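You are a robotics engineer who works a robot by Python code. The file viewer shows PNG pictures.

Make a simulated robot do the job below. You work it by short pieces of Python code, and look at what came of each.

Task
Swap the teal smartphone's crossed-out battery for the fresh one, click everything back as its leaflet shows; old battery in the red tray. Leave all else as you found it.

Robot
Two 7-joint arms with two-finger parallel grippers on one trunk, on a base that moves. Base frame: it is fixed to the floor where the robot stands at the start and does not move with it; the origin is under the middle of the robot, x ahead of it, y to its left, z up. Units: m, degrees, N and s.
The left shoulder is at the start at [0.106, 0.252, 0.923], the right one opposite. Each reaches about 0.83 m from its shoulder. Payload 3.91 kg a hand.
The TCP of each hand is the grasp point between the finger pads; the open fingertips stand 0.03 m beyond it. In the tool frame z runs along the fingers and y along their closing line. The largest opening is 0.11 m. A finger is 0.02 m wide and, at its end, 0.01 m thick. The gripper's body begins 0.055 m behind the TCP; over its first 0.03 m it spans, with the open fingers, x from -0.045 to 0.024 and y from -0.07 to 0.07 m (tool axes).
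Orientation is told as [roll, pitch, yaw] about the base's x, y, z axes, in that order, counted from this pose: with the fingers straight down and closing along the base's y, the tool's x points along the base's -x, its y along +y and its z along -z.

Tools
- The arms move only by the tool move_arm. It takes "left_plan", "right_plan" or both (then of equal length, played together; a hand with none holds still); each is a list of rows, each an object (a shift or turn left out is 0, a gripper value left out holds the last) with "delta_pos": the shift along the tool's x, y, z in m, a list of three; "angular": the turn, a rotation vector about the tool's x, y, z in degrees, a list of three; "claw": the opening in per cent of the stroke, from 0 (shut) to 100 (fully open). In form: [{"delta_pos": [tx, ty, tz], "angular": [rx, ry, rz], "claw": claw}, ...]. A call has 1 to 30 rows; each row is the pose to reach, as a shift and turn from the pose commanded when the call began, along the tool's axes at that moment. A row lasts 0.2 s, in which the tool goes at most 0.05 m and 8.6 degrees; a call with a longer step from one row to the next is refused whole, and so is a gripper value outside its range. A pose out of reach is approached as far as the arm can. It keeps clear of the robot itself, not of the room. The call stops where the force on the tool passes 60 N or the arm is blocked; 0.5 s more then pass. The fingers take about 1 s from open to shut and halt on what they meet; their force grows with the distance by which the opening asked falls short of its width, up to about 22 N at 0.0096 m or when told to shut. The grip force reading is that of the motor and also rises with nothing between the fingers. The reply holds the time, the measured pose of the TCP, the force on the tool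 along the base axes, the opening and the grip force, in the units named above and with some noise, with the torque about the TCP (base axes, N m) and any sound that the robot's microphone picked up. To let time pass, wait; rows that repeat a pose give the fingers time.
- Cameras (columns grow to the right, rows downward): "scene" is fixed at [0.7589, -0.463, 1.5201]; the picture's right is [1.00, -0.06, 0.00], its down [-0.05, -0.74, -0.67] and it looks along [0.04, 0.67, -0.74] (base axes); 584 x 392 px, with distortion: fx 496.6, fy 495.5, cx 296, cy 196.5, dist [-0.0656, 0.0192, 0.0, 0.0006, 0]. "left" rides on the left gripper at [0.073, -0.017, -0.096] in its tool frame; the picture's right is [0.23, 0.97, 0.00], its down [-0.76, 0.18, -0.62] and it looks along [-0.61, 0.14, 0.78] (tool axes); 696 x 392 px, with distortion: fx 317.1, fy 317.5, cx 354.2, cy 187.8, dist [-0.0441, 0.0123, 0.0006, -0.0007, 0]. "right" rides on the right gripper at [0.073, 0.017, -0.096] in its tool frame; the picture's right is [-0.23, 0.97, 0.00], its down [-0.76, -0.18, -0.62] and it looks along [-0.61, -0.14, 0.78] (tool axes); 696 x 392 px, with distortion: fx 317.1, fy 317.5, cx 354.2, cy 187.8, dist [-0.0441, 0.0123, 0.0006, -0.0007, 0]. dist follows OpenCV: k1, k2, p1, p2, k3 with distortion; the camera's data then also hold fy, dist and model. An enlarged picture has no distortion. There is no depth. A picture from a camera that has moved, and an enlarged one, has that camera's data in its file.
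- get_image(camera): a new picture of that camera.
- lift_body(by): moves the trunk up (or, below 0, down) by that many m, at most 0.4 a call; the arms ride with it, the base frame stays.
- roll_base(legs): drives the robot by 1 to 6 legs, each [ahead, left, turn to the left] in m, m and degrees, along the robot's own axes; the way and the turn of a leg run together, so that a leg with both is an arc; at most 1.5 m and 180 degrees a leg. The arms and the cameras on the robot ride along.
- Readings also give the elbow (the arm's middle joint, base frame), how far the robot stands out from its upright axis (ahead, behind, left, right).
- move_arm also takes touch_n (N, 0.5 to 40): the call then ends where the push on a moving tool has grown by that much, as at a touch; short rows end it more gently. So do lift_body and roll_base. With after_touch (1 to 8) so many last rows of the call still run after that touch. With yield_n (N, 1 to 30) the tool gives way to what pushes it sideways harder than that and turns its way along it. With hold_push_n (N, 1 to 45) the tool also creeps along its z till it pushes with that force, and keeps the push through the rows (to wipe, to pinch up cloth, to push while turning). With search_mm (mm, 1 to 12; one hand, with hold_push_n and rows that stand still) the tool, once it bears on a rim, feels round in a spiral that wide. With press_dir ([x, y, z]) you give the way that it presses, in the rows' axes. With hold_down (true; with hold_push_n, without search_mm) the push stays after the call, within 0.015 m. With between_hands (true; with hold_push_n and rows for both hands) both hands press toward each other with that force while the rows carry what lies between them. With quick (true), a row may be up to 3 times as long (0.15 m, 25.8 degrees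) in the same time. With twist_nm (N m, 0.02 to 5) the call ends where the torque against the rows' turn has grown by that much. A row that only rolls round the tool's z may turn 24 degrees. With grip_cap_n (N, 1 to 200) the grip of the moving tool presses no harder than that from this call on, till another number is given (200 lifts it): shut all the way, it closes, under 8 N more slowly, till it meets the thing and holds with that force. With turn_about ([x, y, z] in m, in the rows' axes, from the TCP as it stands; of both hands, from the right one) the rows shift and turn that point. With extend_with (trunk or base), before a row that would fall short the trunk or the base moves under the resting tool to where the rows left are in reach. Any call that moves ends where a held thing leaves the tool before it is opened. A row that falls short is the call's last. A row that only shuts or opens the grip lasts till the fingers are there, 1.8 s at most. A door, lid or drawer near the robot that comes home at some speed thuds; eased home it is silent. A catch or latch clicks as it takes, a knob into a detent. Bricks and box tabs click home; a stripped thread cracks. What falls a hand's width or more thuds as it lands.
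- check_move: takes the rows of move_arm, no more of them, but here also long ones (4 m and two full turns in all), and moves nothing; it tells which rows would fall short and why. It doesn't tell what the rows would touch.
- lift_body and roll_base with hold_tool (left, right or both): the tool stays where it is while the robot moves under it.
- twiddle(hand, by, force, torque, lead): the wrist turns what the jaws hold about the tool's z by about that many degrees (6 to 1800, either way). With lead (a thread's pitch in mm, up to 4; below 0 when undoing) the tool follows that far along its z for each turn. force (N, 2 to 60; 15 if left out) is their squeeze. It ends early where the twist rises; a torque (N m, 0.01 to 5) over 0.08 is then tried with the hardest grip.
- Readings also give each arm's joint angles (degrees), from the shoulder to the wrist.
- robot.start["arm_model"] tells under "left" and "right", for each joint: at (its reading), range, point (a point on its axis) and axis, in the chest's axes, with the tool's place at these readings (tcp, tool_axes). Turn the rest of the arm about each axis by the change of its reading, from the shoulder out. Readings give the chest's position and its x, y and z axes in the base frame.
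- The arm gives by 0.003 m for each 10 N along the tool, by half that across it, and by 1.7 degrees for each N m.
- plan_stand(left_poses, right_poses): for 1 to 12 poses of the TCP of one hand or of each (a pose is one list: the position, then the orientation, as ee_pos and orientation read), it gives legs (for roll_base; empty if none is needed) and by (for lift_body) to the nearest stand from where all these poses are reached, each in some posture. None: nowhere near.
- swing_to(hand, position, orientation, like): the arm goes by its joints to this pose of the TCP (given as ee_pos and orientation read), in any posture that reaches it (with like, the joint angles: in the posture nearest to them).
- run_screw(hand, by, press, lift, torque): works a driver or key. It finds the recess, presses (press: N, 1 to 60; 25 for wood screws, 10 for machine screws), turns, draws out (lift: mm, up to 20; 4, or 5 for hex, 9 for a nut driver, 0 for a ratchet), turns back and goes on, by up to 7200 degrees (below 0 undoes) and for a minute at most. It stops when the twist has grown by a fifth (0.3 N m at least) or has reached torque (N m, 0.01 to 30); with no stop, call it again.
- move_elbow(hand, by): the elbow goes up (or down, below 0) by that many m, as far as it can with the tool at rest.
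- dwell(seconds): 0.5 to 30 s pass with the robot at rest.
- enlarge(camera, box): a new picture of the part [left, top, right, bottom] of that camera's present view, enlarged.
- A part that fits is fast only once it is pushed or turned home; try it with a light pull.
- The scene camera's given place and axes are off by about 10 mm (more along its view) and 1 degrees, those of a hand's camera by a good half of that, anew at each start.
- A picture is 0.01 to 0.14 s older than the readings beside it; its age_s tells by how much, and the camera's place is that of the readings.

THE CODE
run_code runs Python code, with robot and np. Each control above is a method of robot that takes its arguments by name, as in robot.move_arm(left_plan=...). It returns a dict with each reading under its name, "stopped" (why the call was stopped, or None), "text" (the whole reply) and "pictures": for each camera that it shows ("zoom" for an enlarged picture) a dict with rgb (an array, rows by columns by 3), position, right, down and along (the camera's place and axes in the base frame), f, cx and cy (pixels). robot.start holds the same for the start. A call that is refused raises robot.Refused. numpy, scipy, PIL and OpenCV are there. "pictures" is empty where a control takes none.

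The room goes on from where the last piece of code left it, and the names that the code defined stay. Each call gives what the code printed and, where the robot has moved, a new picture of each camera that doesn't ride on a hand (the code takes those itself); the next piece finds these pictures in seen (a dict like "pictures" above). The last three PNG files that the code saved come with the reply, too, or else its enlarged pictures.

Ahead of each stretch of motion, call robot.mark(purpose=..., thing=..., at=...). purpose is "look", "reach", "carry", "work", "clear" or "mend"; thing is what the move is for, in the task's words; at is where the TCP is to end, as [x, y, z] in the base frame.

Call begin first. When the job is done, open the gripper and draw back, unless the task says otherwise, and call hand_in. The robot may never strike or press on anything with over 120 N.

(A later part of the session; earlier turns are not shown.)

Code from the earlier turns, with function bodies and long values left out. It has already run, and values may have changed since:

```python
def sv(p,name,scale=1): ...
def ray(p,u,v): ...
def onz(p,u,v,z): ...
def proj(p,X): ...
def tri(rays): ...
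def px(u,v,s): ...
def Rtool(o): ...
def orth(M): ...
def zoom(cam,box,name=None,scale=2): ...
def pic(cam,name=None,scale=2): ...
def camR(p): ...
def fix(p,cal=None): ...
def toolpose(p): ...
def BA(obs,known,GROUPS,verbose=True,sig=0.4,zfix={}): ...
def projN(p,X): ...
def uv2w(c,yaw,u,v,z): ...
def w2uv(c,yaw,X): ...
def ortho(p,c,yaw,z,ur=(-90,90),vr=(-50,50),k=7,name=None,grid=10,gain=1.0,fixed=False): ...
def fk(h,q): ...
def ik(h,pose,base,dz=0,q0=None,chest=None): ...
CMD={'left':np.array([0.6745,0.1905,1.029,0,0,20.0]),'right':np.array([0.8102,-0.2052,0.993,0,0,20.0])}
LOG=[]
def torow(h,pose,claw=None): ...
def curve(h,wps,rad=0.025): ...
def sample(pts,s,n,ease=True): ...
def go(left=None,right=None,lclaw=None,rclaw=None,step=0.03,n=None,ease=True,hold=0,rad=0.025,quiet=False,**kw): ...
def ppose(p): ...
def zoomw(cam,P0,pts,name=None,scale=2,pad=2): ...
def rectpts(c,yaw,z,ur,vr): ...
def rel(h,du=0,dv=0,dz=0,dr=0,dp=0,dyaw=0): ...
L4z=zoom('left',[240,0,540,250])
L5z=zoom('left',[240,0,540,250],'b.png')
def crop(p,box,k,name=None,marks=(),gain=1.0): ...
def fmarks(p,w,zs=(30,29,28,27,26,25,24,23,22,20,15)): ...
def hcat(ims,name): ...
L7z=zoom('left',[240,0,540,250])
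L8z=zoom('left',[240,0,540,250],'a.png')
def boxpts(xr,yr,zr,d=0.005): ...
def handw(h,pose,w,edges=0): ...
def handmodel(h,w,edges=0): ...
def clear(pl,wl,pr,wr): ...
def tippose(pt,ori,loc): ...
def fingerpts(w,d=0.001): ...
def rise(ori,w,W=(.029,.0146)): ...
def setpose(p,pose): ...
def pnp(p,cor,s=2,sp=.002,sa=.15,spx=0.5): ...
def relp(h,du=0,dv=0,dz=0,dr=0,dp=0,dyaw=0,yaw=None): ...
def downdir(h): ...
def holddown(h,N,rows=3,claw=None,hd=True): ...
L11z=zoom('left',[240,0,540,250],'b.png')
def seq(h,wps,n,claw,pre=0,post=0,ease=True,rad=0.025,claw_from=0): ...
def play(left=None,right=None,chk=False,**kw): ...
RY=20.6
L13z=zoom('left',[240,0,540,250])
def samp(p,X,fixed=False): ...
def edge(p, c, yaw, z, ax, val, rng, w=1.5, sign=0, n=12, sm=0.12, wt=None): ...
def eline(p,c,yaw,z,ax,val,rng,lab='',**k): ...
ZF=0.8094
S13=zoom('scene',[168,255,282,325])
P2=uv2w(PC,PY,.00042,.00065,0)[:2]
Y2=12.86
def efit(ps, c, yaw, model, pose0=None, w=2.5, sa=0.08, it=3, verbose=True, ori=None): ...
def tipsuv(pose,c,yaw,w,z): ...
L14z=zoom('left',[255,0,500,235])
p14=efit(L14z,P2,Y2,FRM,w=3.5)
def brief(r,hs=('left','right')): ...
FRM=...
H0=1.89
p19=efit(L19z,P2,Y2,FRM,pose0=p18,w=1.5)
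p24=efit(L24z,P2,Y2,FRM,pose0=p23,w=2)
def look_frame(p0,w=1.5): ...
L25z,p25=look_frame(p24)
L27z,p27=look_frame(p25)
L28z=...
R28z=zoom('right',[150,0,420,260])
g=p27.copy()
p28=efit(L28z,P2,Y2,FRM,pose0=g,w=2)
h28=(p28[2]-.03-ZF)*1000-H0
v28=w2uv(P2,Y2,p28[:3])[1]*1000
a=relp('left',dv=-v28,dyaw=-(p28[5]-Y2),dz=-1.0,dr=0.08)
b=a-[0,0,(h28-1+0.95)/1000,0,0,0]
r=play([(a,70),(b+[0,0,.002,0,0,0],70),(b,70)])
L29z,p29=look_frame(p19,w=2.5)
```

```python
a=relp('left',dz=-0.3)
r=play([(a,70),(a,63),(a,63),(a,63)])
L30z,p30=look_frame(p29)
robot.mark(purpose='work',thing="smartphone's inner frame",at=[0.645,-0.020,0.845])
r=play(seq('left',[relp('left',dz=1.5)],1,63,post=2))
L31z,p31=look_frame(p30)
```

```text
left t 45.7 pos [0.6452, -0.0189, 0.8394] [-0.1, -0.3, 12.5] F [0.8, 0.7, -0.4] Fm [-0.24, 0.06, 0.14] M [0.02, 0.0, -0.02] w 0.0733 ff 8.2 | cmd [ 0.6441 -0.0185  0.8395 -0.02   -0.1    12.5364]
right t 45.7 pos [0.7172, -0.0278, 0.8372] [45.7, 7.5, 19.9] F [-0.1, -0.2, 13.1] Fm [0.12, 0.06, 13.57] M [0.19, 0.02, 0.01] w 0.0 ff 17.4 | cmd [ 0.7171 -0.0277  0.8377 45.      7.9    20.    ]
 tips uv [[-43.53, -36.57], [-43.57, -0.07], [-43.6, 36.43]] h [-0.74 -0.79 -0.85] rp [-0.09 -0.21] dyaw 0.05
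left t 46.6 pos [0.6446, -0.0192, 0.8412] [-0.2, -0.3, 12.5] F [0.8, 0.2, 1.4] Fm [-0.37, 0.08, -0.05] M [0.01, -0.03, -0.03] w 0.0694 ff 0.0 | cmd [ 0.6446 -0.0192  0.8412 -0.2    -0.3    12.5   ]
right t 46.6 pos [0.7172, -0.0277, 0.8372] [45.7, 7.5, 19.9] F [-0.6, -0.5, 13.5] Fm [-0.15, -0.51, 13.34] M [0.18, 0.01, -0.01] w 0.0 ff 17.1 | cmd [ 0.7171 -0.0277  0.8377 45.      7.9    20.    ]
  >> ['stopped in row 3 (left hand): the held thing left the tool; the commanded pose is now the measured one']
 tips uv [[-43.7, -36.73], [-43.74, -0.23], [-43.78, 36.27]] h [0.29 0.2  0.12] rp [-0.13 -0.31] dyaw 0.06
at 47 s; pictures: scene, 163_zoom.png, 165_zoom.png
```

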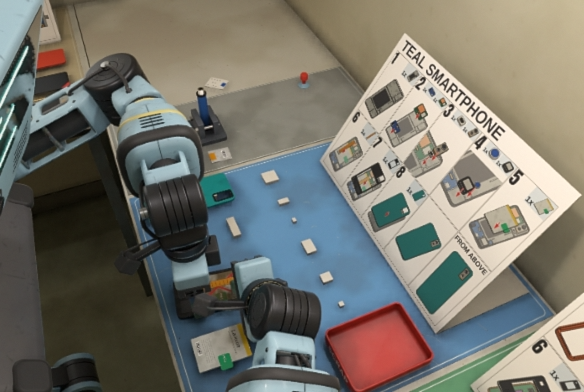

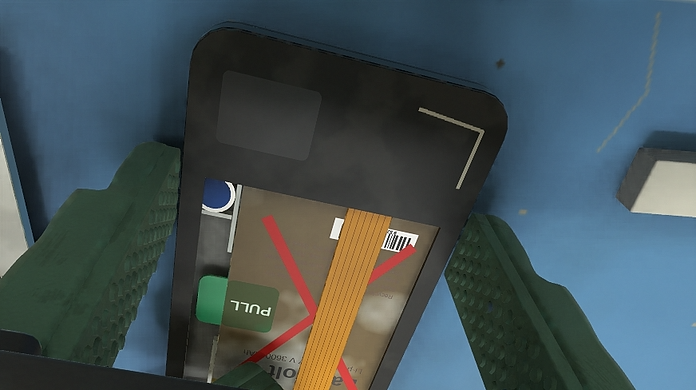

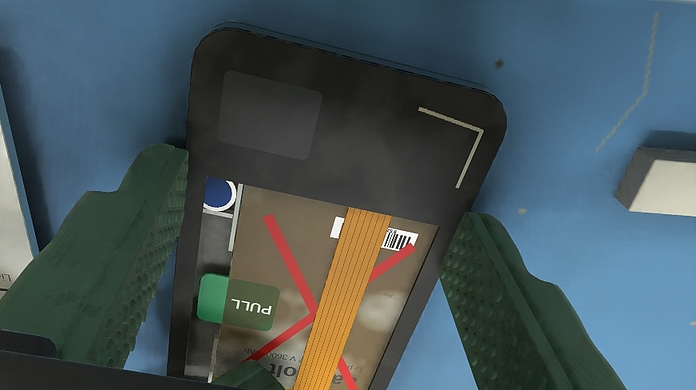

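```python
ZC=0.8109
nom=np.array([0,0,1.0,0,0,0.])
for nm,p in (('L4z',L4z),('L5z',L5z),('L7z',L7z),('L8z',L8z),('L11z',L11z),('L13z',L13z)):
    q=setpose(p,nom); z=1.0-0.0245 if nm!='L5z' else 1-.033
    e=[np.median(edge(q,(0,0),0,z,'v',v,rg,w=1.5)[:,1]) for v,rg in ((38.1,(-38,-22)),(-38.1,(-38,-22)),(38.1,(30,55)),(-38.1,(35,55)))]
    H=(fix(q)['position'][2]-z)*1000
    d=[(1-z)*1000+H*(76.2/(e[i]-e[i+1])-1) for i in (0,2)]
    u=np.median(edge(q,(0,0),0,z,'u',42,(-27,-17),w=2)[:,0])
    print(nm,np.round(e,2),'depth',np.round(31.89-np.array(d),2),'u',round(u,2))
for r in LOG[1:9]: print(r['time'],r['left_width'],r['left_finger_force'],r['left_contact_force'],r.get('left_mean force'))
```

```text
L4z [ 38.1  -37.9   38.16 -37.92] depth [7.09 7.2 ] u 41.74
L5z [ 38.35 -37.9   38.38 -38.1 ] depth [-1.03 -0.66] u 42.05
L7z [ 38.96 -38.02  39.08 -38.28] depth [8.54 9.09] u 43.6
L8z [ 38.97 -38.04  39.07 -38.28] depth [8.59 9.08] u 43.6
L11z [ 39.03 -38.1   39.01 -38.31] depth [8.76 9.04] u 43.46
L13z [ 39.02 -38.15  38.9  -38.39] depth [8.81 8.99] u 43.46
5.9 0.09 0.2 [0.5, -0.3, 0.2] None
6.6 0.076 22.1 [-1.0, 0.1, -0.3] [-0.29, 0.5, 0.44]
7.9 0.0761 0.2 [-0.6, 0.6, 1.0] [0.35, -0.52, -0.6]
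8.9 0.088 0.0 [-0.2, -0.2, 0.2] None
9.7 0.088 0.1 [1.3, 0.7, -0.3] None
10.6 0.0758 22.7 [-0.9, 0.6, -0.1] [0.18, 0.31, 0.14]
11.7 0.0758 22.2 [-0.5, 0.4, -1.5] [0.01, 0.17, -1.43]
15.3 0.0758 22.0 [0.2, 0.7, 0.1] None
at 47 s; pictures: none, as the robot has not moved
```

```python
robot.mark(purpose='mend',thing="smartphone's inner frame",at=[0.644,-0.020,0.840])
a=relp('left',dr=0.12,dp=0.25,dz=-0.2); b=a-[0,0,.0014,0,0,0]
r=play([(a,70),(a,70),(b,70)])
L32z,p32=look_frame(p30,w=2.2)
```

```text
left t 47.5 pos [0.6438, -0.0193, 0.8392] [0.2, 0.3, 12.5] F [0.1, -0.5, 0.0] Fm None M [0.03, 0.0, 0.03] w 0.0764 ff 0.0 | cmd [ 0.6446 -0.0192  0.8396 -0.08   -0.05   12.5   ]
right t 47.5 pos [0.7172, -0.0277, 0.8372] [45.7, 7.5, 19.9] F [-0.9, -0.3, 12.9] Fm None M [0.2, 0.0, -0.01] w 0.0 ff 17.4 | cmd [ 0.7171 -0.0277  0.8377 45.      7.9    20.    ]
 tips uv [[-43.83, -36.26], [-43.87, 0.24], [-43.92, 36.74]] h [-1.97 -1.92 -1.87] rp [0.08 0.11] dyaw 0.07
at 48 s; pictures: scene, 168_zoom.png
```

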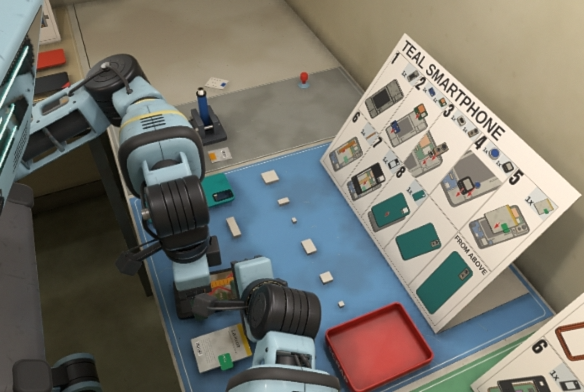

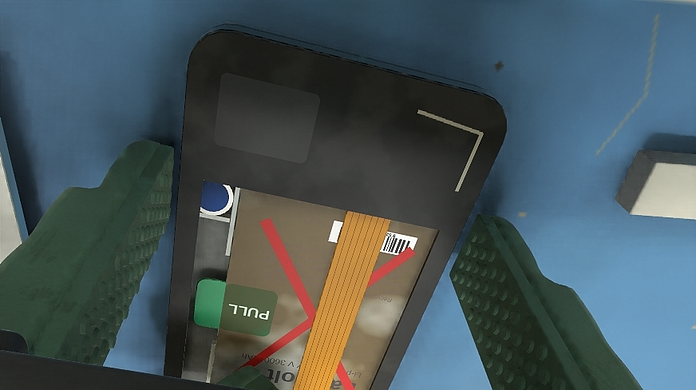

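```python
r=play(seq('left',[relp('left')],1,55,post=1))
L33z,p33=look_frame(p32)
robot.mark(purpose='work',thing="smartphone's inner frame",at=[0.645,-0.020,0.845])
r=play(seq('left',[relp('left',dz=1.5)],1,55,post=2))
L34z,p34=look_frame(p33)
```

```text
left t 48.3 pos [0.6441, -0.0195, 0.8393] [0.2, 0.3, 12.5] F [-0.5, -0.2, 0.5] Fm [-0.52, 0.02, -0.09] M [0.02, 0.02, -0.03] w 0.0733 ff 21.7 | cmd [ 0.6446 -0.0192  0.8396 -0.08   -0.05   12.5   ]
right t 48.3 pos [0.7172, -0.0277, 0.8372] [45.7, 7.5, 19.9] F [0.5, -0.9, 13.3] Fm [-0.3, -0.42, 13.27] M [0.2, 0.0, 0.03] w 0.0 ff 17.0 | cmd [ 0.7171 -0.0277  0.8377 45.      7.9    20.    ]
 tips uv [[-43.56, -36.57], [-43.59, -0.07], [-43.62, 36.43]] h [-1.84 -1.78 -1.72] rp [0.09 0.09] dyaw 0.05
left t 49.0 pos [0.6448, -0.0201, 0.8405] [0.2, 0.3, 12.5] F [0.1, 0.6, -0.6] Fm [0.33, 0.42, -0.58] M [-0.01, -0.01, -0.01] w 0.0729 ff 21.9 | cmd [ 0.6446 -0.0192  0.8411 -0.08   -0.05   12.5   ]
right t 49.0 pos [0.7172, -0.0277, 0.8372] [45.7, 7.5, 19.9] F [-0.7, -0.3, 13.6] Fm [-0.67, -0.46, 13.29] M [0.23, 0.03, 0.03] w 0.0 ff 16.8 | cmd [ 0.7171 -0.0277  0.8377 45.      7.9    20.    ]
 tips uv [[-43.94, -36.57], [-43.97, -0.07], [-44.01, 36.43]] h [-0.87 -0.78 -0.69] rp [0.14 0.08] dyaw 0.06
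at 49 s; pictures: scene, 171_zoom.png, 173_zoom.png
```

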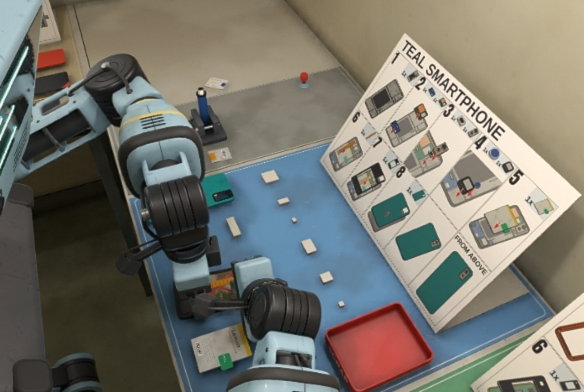

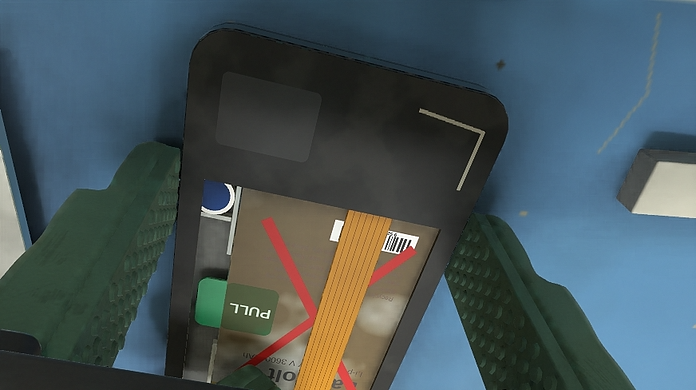

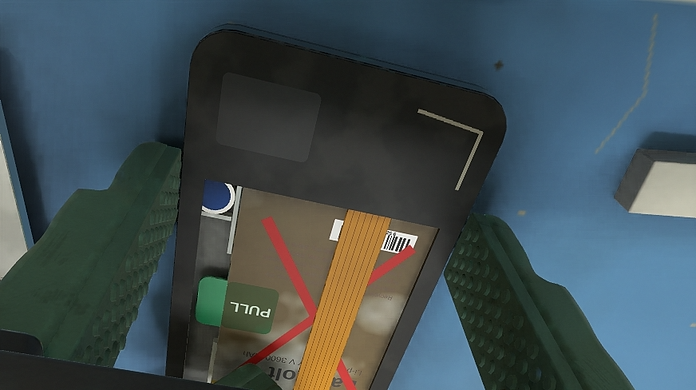

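```python
r=play(seq('left',[relp('left',du=-6,dz=-0.6)],3,55,ease=False),touch_n=4)
g=p34.copy(); g[:2]+=(np.array(r['left_ee_pos'])-np.array([0.6448,-0.0201,0.8405]))[:2]
FRM=[('v',-36.7,(-71,-65),ZF,{}),('v',36.6,(-71,-64),ZF,{}),('v',36.6,(-20,10),ZF,{}),('v',-36.7,(5,20),ZF,{}),('u',-46.9,(-20,28),ZF,{})]
L35z,p35=look_frame(g,w=2.5)
```

```text
left t 50.2 pos [0.6402, -0.0209, 0.8404] [-0.1, 0.1, 12.4] F [-0.5, -0.3, 0.1] Fm None M [-0.01, 0.02, -0.02] w 0.0606 ff 0.1 | cmd [ 0.6402 -0.0209  0.8404 -0.1     0.1    12.4   ]
right t 50.2 pos [0.7172, -0.0277, 0.8372] [45.7, 7.5, 19.9] F [-0.4, 0.3, 12.4] Fm None M [0.2, 0.05, 0.0] w 0.0 ff 16.9 | cmd [ 0.7171 -0.0277  0.8377 45.      7.9    20.    ]
  >> ['stopped in row 3 (left hand): the held thing left the tool; the commanded pose is now the measured one']
 tips uv [[-48.42, -37.64], [-48.38, -1.14], [-48.34, 35.36]] h [0.49 0.45 0.42] rp [-0.06  0.02] dyaw -0.07
at 50 s; pictures: scene, 176_zoom.png
```

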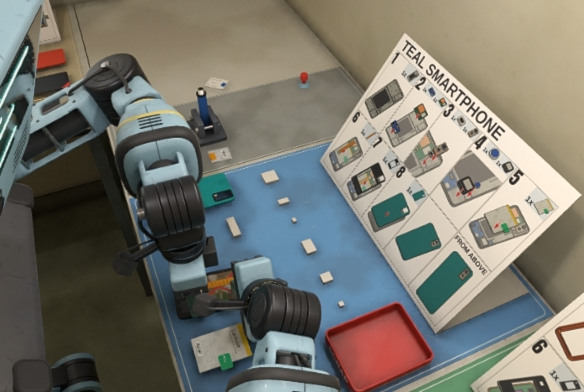

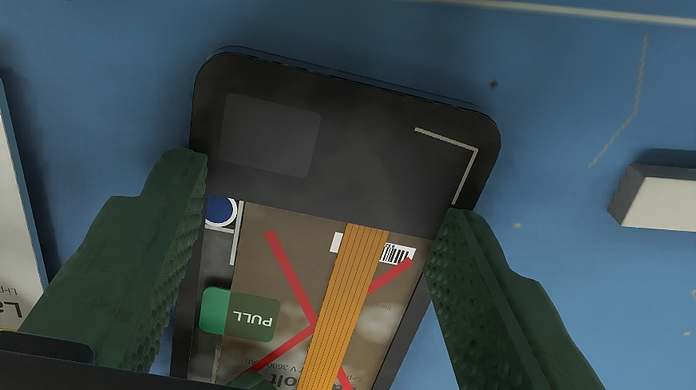

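```python
robot.mark(purpose='look',thing="smartphone's inner frame",at=[0.643,-0.020,0.840])
a=relp('left',dz=-3.5,dv=0.5); 
r=play([(a,55)]*3)
L36z,p36=look_frame(p35,w=2)
r=play(seq('left',[relp('left',du=2.5)],1,55,post=2))
L37z,p37=look_frame(p36,w=3)
```

```text
left t 50.8 pos [0.6404, -0.0211, 0.8404] [0.0, 0.1, 12.4] F [0.3, -0.7, 4.0] Fm [-0.87, 0.04, 4.75] M [0.04, 0.03, 0.01] w 0.0604 ff 0.1 | cmd [ 0.6401 -0.0204  0.8369 -0.1     0.1    12.4   ]
right t 50.8 pos [0.7173, -0.0262, 0.8368] [45.7, 7.4, 19.9] F [-0.2, -0.5, 15.5] Fm [0.6, 0.06, 13.92] M [0.22, -0.04, 0.04] w 0.0 ff 17.0 | cmd [ 0.7171 -0.0277  0.8377 45.      7.9    20.    ]
 tips uv [[-48.04, -37.45], [-48.01, -0.95], [-47.99, 35.55]] h [ 0.01  0.   -0.  ] rp [-0.01 -0.05] dyaw -0.04
left t 51.5 pos [0.6419, -0.0212, 0.8401] [0.0, 0.2, 12.4] F [-2.3, -0.6, 4.2] Fm [-2.38, -0.87, 3.92] M [0.02, 0.05, 0.02] w 0.0606 ff 0.1 | cmd [ 0.6425 -0.0199  0.8369 -0.1     0.1    12.4   ]
right t 51.5 pos [0.7173, -0.0262, 0.8368] [45.8, 7.4, 19.9] F [0.1, -0.1, 14.9] Fm [0.34, -0.4, 14.88] M [0.21, -0.01, -0.01] w 0.0 ff 17.6 | cmd [ 0.7171 -0.0277  0.8377 45.      7.9    20.    ]
 tips uv [[-46.29, -36.88], [-46.29, -0.38], [-46.29, 36.12]] h [-0.   -0.01 -0.03] rp [-0.02 -0.01] dyaw -0.01
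at 52 s; pictures: scene, 179_zoom.png, 181_zoom.png
```

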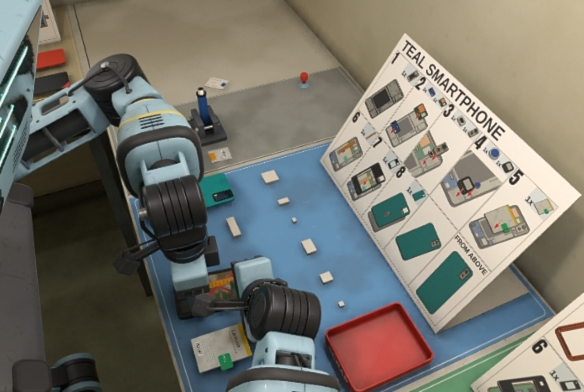

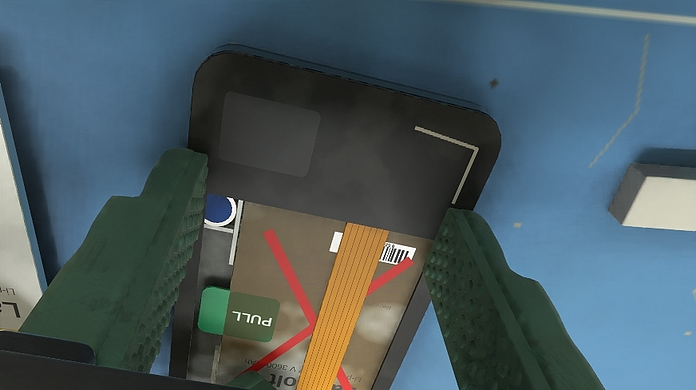

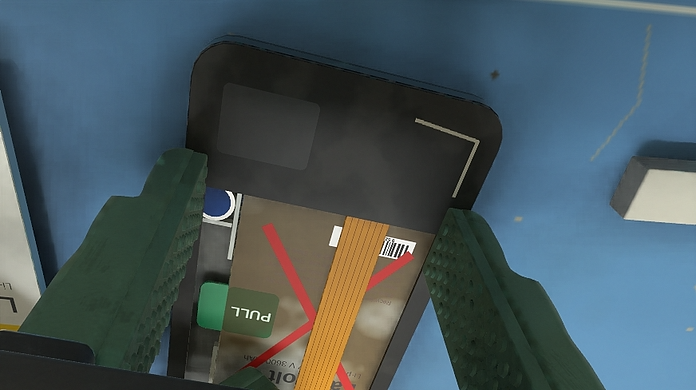

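```python
R37=pic('right'); R37z=zoom('right',[190,0,470,260]); 
RM=[('v',-36.45,(-25,30),ZF,{'sign':1}),('v',-30.77,(-30,-20),ZF,{'sign':1}),('v',-30.77,(5,25),ZF,{'sign':1}),('v',36.55,(-20,65),ZF,{}),('u',32.95,(22,29),ZF,{})]
ortho(R37z,P2,Y2,ZF,ur=(-50,85),vr=(-45,45),k=9,name='a.png',gain=1.8)
q=setpose(L14z,p14)
print('left view', w2uv(P2,Y2,fix(q)['position'])*1000,(fix(q)['position'][2]-ZF)*1000)
for a in (('u',23.7,(20,29)),('u',-17.2,(-19,-9)),('u',0.3,(-19,-9)),('v',-6,(-14,-3)),('v',17.7,(-20,0)),('v',5.8,(0,25)),('v',-21.2,(3,20)),('u',30.9,(20,29)),('u',32.9,(20,29))): eline(q,P2,Y2,ZF,*a,w=0.6)
print('scene view', w2uv(P2,Y2,fix(S13)['position'])*1000,(fix(S13)['position'][2]-ZF)*1000)
for a in (('u',25.6,(-20,0)),('u',-15.9,(-19,-9)),('u',1.7,(-19,-9)),('v',-7.1,(-13,-2)),('v',17.1,(-20,0)),('v',5.0,(-35,-15)),('v',-22.4,(3,20))): eline(S13,P2,Y2,ZF,*a,w=0.6)
```

```text
left view [-92.6621 -17.9106] 125.38111957599263
 u=23.58 at 24  ang 0.89 sd 0.059 n12
 u=-17.27 at -14  ang 0.11 sd 0.021 n12
 u=0.19 at -14  ang -0.04 sd 0.017 n11
 v=-6.01 at -9  ang -0.07 sd 0.020 n12
 v=17.47 at -10  ang 0.13 sd 0.048 n12
 v=5.55 at 12  ang -0.12 sd 0.067 n10
 v=-21.52 at 12  ang -1.62 sd 0.160 n12
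 u=30.64 at 24  ang 0.10 sd 0.047 n12
 u=33.06 at 23  ang -0.87 sd 0.065 n7
scene view [ -21.7659 -437.5884] 707.6448923357975
 u=25.49 at -10  ang 0.00 sd 0.004 n12
 u=-16.03 at -14  ang -0.08 sd 0.012 n12
 u=1.61 at -14  ang -0.08 sd 0.018 n12
 v=-7.10 at -8  ang -0.12 sd 0.021 n12
 v=17.09 at -10  ang 0.07 sd 0.020 n12
 v=5.25 at -25  ang -0.01 sd 0.025 n12
 v=-22.62 at 12  ang 1.06 sd 0.062 n12
at 52 s; pictures: a.png
```

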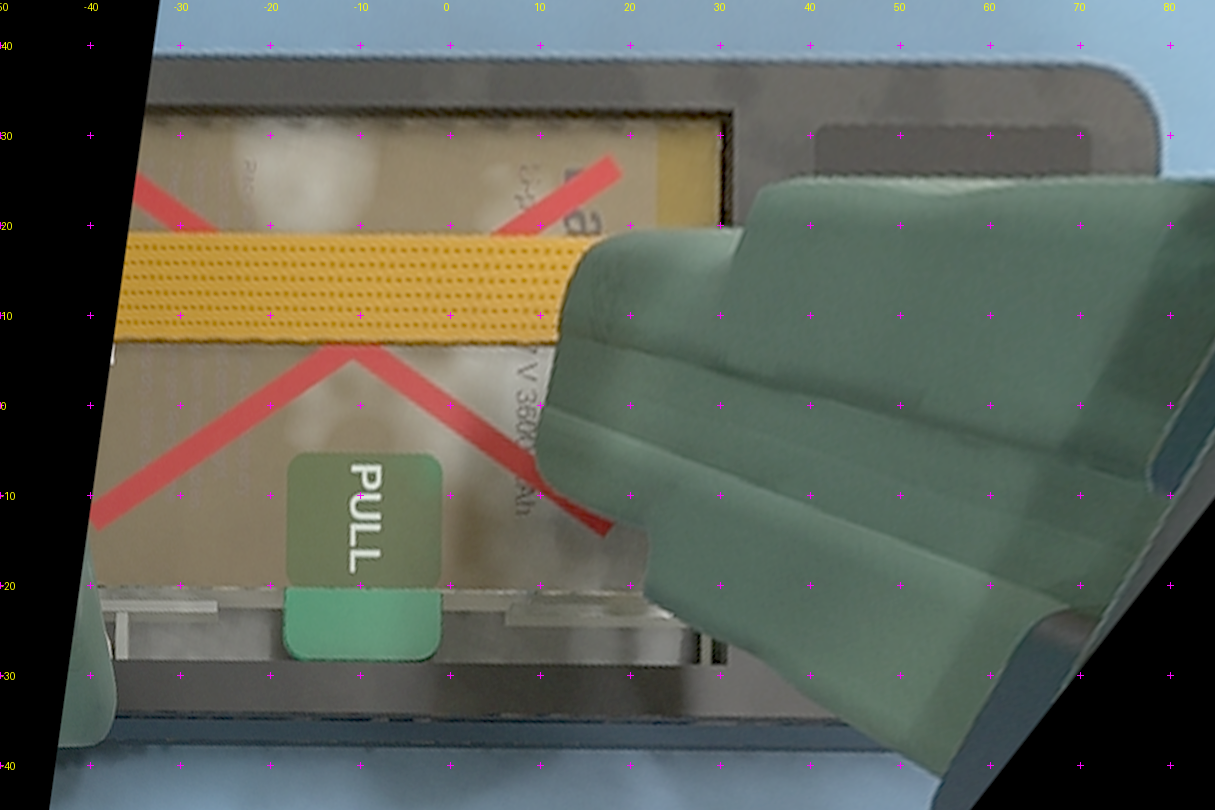

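```python
g=ppose(R37z); g[:2]+=uv2w((0,0),Y2,.0018,-.0019,0)[:2]; g[5]+=0.4
RM=[('v',-36.4,(-25,30),ZF,{'sign':1}),('v',-30.77,(-32,-22),ZF,{'sign':1}),('v',36.55,(-25,65),ZF,{}),('u',32.95,(22,29),ZF,{'sign':1}),('u',80.85,(26,29),ZF,{}),('u',-16.0,(-19,-9),ZF-.00207,{}),('u',1.68,(-19,-9),ZF-.00207,{})]
pR=efit(R37z,P2,Y2,RM,pose0=g,w=1.2)
R=Rtool(pR[3:])
for loc in ([-.01,-.01,.03],[-.0108,-.0102,.0319]):
    X=pR[:3]+R@np.array(loc); print(loc,w2uv(P2,Y2,X)*1000,(X[2]-ZF)*1000)
```

```text
res [(0, -0.02, 62611.06), (1, -0.0, 0.01), (2, 0.02, 0.01), (3, 0.21, 0.02), (4, -0.05, 0.05), (5, 0.02, 0.01), (6, -0.05, 0.02)]
 pose [ 0.7187 -0.0287  0.8369 45.6994  7.4823 20.3402] d [ 2.56 -1.5   0.1 ] [-0.04 -0.    0.53]
[-0.01, -0.01, 0.03] [30.161  -9.0583] -1.6255541821845743
[-0.0108, -0.0102, 0.0319] [30.5988 -7.7702] -3.1873514957755367
at 52 s; pictures: none, as the robot has not moved
```

```python
robot.mark(purpose='mend',thing="smartphone's inner frame",at=[0.653,-0.018,0.839])
a=relp('left',dz=6); b=relp('left',du=10.8,dv=0.2,dz=4.6,yaw=12.4)
r=play([(a,55),((a+b)/2,34),(b,34),(b,34)])
FRM=[('v',-36.7,(-70,-58),ZF,{}),('v',36.6,(-70,-52),ZF,{}),('v',36.6,(10,25),ZF,{}),('u',-46.9,(-12,12),ZF,{})]
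g=p37.copy(); g[:2]=uv2w(P2,Y2,-.035,0,0)[:2]; g[2]+=.0013
L38z,p38=look_frame(g,w=2.5)
ortho(setpose(L38z,p38),P2,Y2,ZF,ur=(-90,45),vr=(-45,45),k=9,name='a.png',gain=1.8)
```

```text
left t 52.4 pos [0.6541, -0.0177, 0.842] [0.0, 0.2, 12.4] F [1.5, -0.3, -0.6] Fm None M [-0.02, 0.0, 0.04] w 0.0376 ff 0.1 | cmd [ 0.653  -0.0173  0.8415 -0.1     0.1    12.4   ]
right t 52.4 pos [0.7174, -0.0261, 0.8369] [45.7, 7.5, 19.9] F [-1.0, 0.8, 12.8] Fm None M [0.2, -0.04, 0.02] w 0.0 ff 17.5 | cmd [ 0.7171 -0.0277  0.8377 45.      7.9    20.    ]
 tips uv [[-34.11, -36.89], [-34.12, -0.39], [-34.13, 36.11]] h [2.05 2.07 2.09] rp [0.03 0.02] dyaw 0.01
at 52 s; pictures: scene, a.png
```

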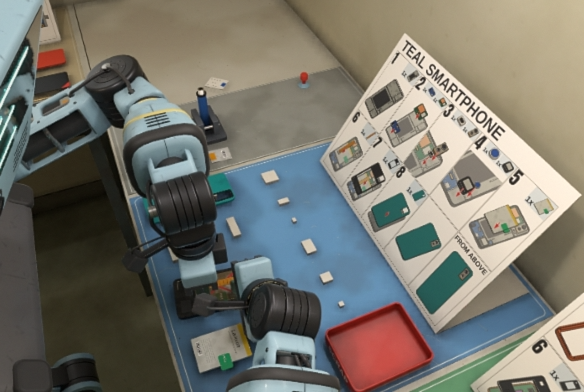

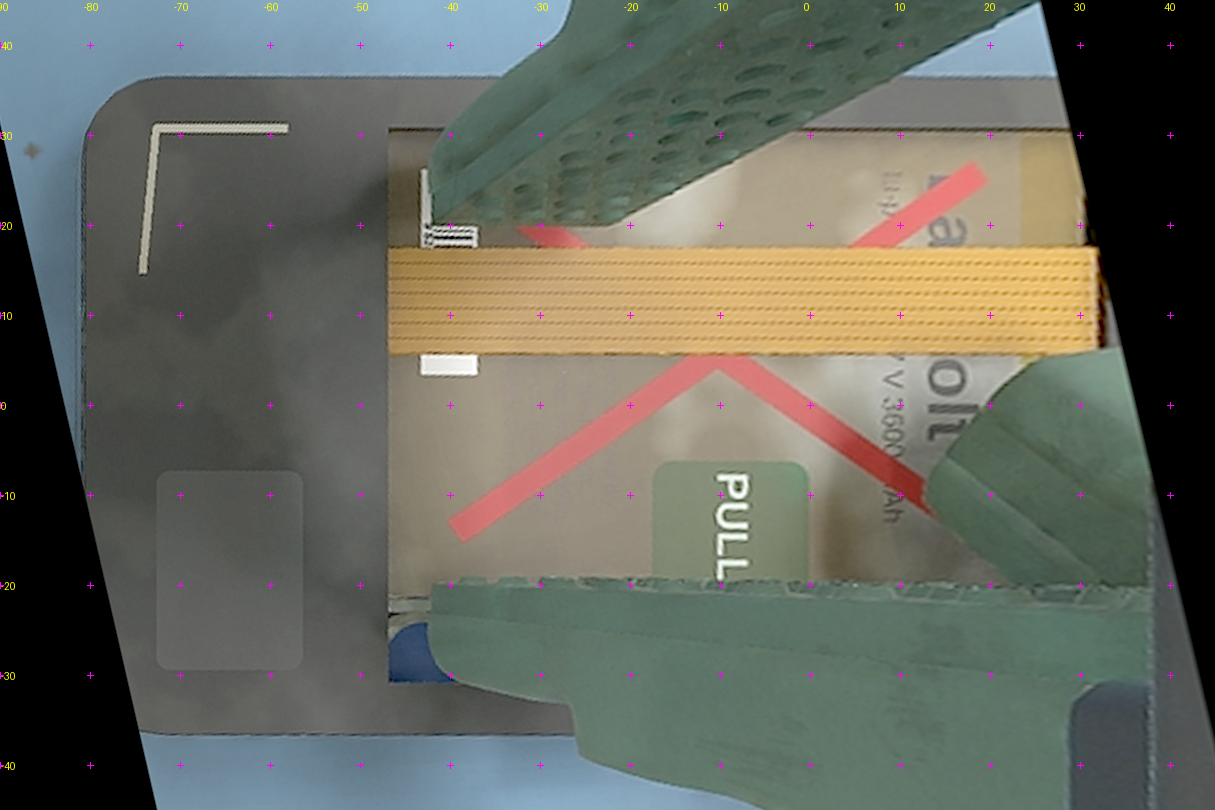

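```python
a=relp('left',dz=-4.8,dv=0.2)
r=play(seq('left',[a],3,34,post=1))
g=p38.copy(); g[2]-=.004
L39z,p39=look_frame(g,w=2)
if p39[2]<ZF+.03+H0/1000-0.0017:
    r=play(seq('left',[relp('left')],1,47,post=2))
    L40z,p40=look_frame(p39,w=2); sv(L40z,'a.png',2)
```

```text
left t 53.4 pos [0.6546, -0.017, 0.8378] [0.0, 0.1, 12.4] F [2.3, -0.6, 1.8] Fm None M [0.07, -0.04, -0.05] w 0.0376 ff 0.0 | cmd [ 0.653  -0.0172  0.8367 -0.1     0.1    12.4   ]
right t 53.4 pos [0.7174, -0.0261, 0.8369] [45.7, 7.5, 19.9] F [-0.5, -0.9, 13.4] Fm None M [0.21, 0.05, 0.0] w 0.0 ff 17.0 | cmd [ 0.7171 -0.0277  0.8377 45.      7.9    20.    ]
 tips uv [[-34.03, -36.34], [-34.06, 0.16], [-34.08, 36.66]] h [-2.25 -2.24 -2.22] rp [ 0.02 -0.  ] dyaw 0.04
left t 59.0 pos [0.6542, -0.0175, 0.8379] [0.0, 0.0, 12.4] F [1.4, -1.1, 1.7] Fm [1.03, -0.27, 2.1] M [-0.02, -0.01, 0.04] w 0.0434 ff 0.0 | cmd [ 0.653  -0.0172  0.8367 -0.1     0.1    12.4   ]
right t 59.0 pos [0.7172, -0.026, 0.8369] [45.7, 7.6, 20.0] F [-1.3, -0.5, 12.8] Fm [-0.29, -0.14, 13.23] M [0.2, 0.03, 0.0] w 0.0 ff 17.3 | cmd [ 0.7171 -0.0277  0.8377 45.      7.9    20.    ]
 tips uv [[-34.54, -36.61], [-34.48, -0.11], [-34.43, 36.39]] h [-2.07 -2.08 -2.1 ] rp [-0.03 -0.26] dyaw -0.09
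at 60 s; pictures: scene, a.png
```

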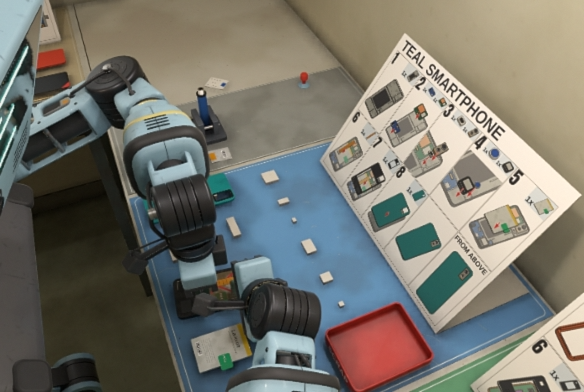

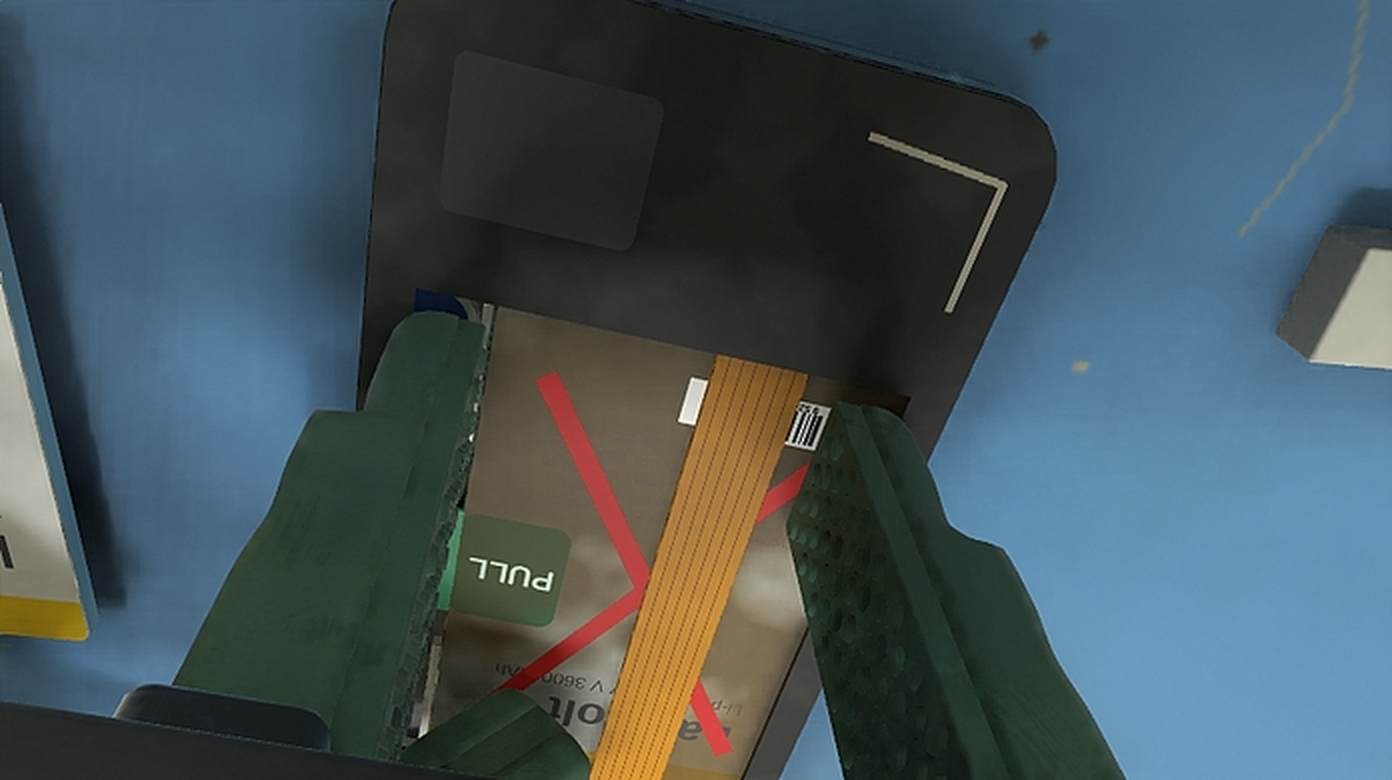

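```python
robot.mark(purpose='work',thing="smartphone's inner frame",at=[0.653,-0.018,0.843])
r=play(seq('left',[relp('left',dz=5.5)],2,47,ease=False,post=1))
g=p40.copy(); g[2]+=(0.0045 if r['left_width']>0.047 else 0)
L41z,p41=look_frame(g,w=2.5); sv(L41z,'a.png',2)
R41z=zoom('right',[150,0,420,260]); crop(R41z,(0,0,696,390),2,'b.png',gain=2)
```

```text
left t 60.9 pos [0.6542, -0.0173, 0.8439] [0.0, 0.0, 12.4] F [0.1, -0.5, 0.3] Fm None M [0.03, -0.01, 0.02] w 0.0434 ff 0.0 | cmd [ 0.653  -0.0172  0.8422 -0.1     0.1    12.4   ]
right t 60.9 pos [0.7172, -0.0259, 0.8369] [45.7, 7.6, 20.0] F [0.3, 0.3, 13.3] Fm None M [0.2, 0.03, 0.04] w 0.0 ff 17.2 | cmd [ 0.7171 -0.0277  0.8377 45.      7.9    20.    ]
  >> ['heard: pop']
 tips uv [[-34.52, -36.61], [-34.48, -0.11], [-34.45, 36.39]] h [-2.12 -2.11 -2.1 ] rp [ 0.01 -0.16] dyaw -0.06
at 63 s; pictures: scene, a.png, b.png
```

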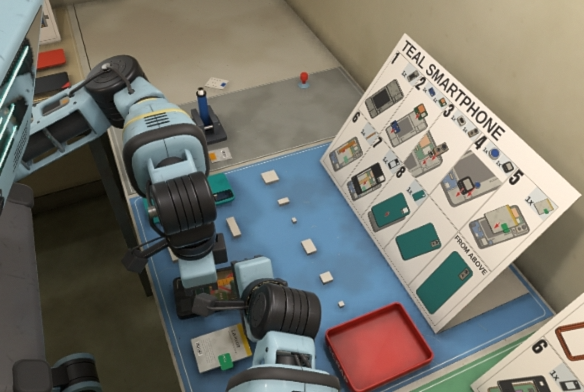

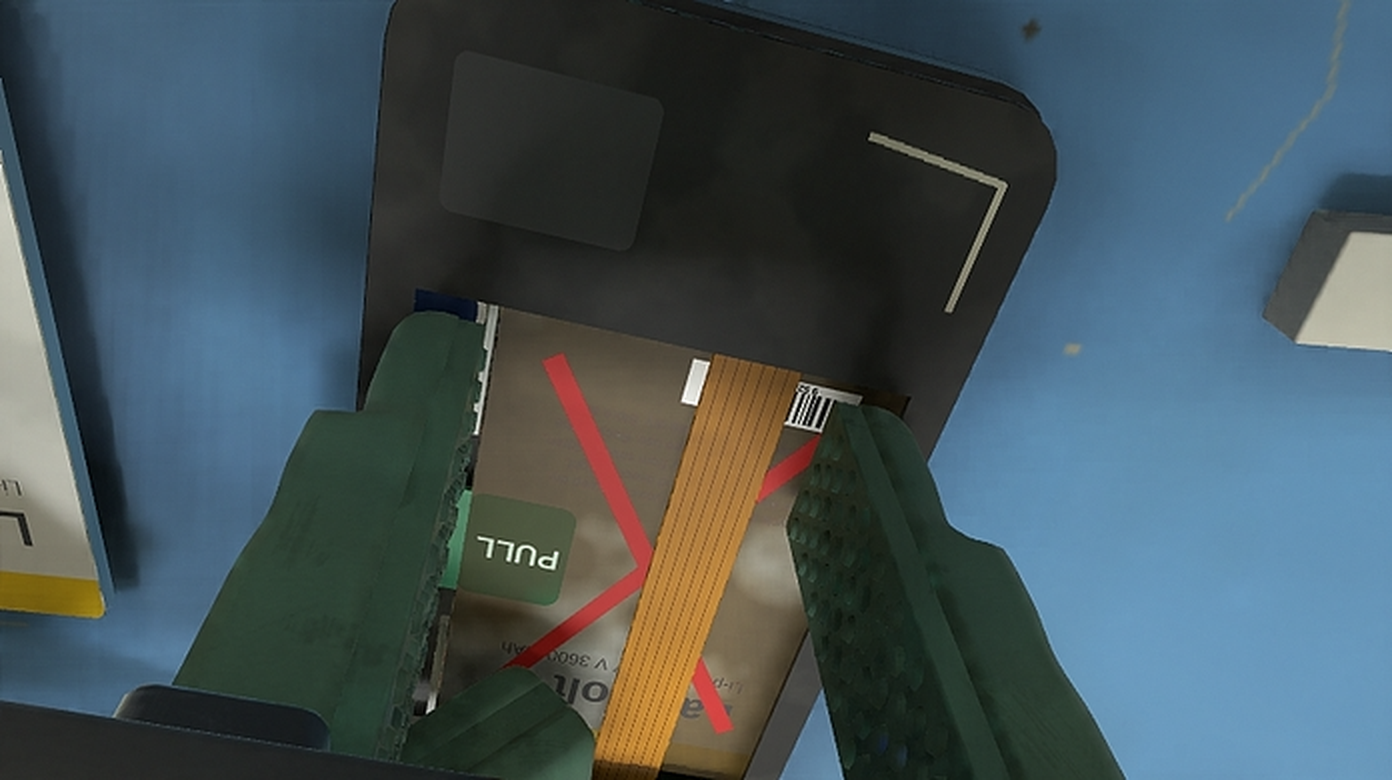

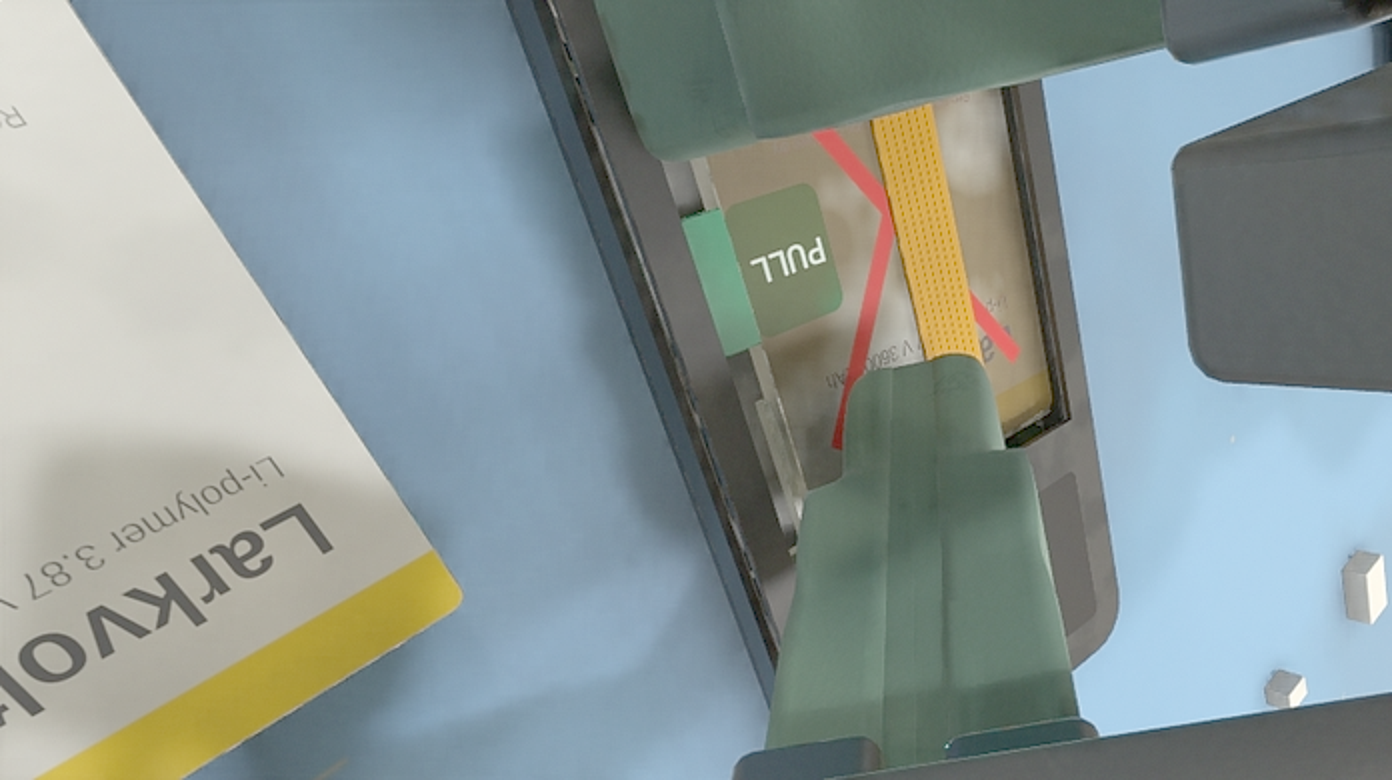

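```python
CMD['right']=np.array([0.7172,-0.0265,0.8275,45,7.9,20.0])
CMD['left']=np.array([0.6545,-0.0175,0.8440,0,-0.05,12.45])
FRC=uv2w((0.6486,0.0938),RY,.003,0,0)[:2]; t=uv2w(FRC,RY,-.0345,0,0)[:2]
robot.mark(purpose='carry',thing="smartphone's inner frame",at=[float(t[0]),float(t[1]),0.841])
Rs=seq('right',[relp('right',dz=30),relp('right',du=25,dv=-30,dz=42),np.array([0.783,-0.112,0.868,45,7.9,20])],9,0,rad=.008)
Ls=seq('left',[relp('left',dz=20),[t[0],t[1],0.864,0,0,RY],[t[0],t[1],0.846,0,0,RY]],10,47,pre=5,rad=.012)
r=play(Ls,Rs)
L42=pic('left','a.png',1.6); print(ppose(L42))
S42=zoom('scene',[168,255,282,325],'b.png')
ortho(S42,P2,Y2,0.8073,name='c.png',gain=1.4)
```

```text
left t 66.5 pos [0.6197, 0.0828, 0.8454] [-0.1, 0.4, 20.4] F [0.5, 0.3, 0.5] Fm None M [-0.01, 0.03, 0.0] w 0.0434 ff 0.1 | cmd [ 0.6191  0.0827  0.846   0.      0.     20.6   ]
right t 66.5 pos [0.7822, -0.1122, 0.8699] [44.9, 7.9, 19.9] F [-0.8, -0.3, -1.0] Fm None M [0.01, 0.02, 0.05] w 0.0 ff 17.9 | cmd [ 0.783 -0.112  0.868 45.     7.9   20.   ]
[ 0.6189  0.0823  0.8441 -0.0217  0.2743 20.4783]
at 68 s; pictures: scene, a.png, b.png, c.png
```

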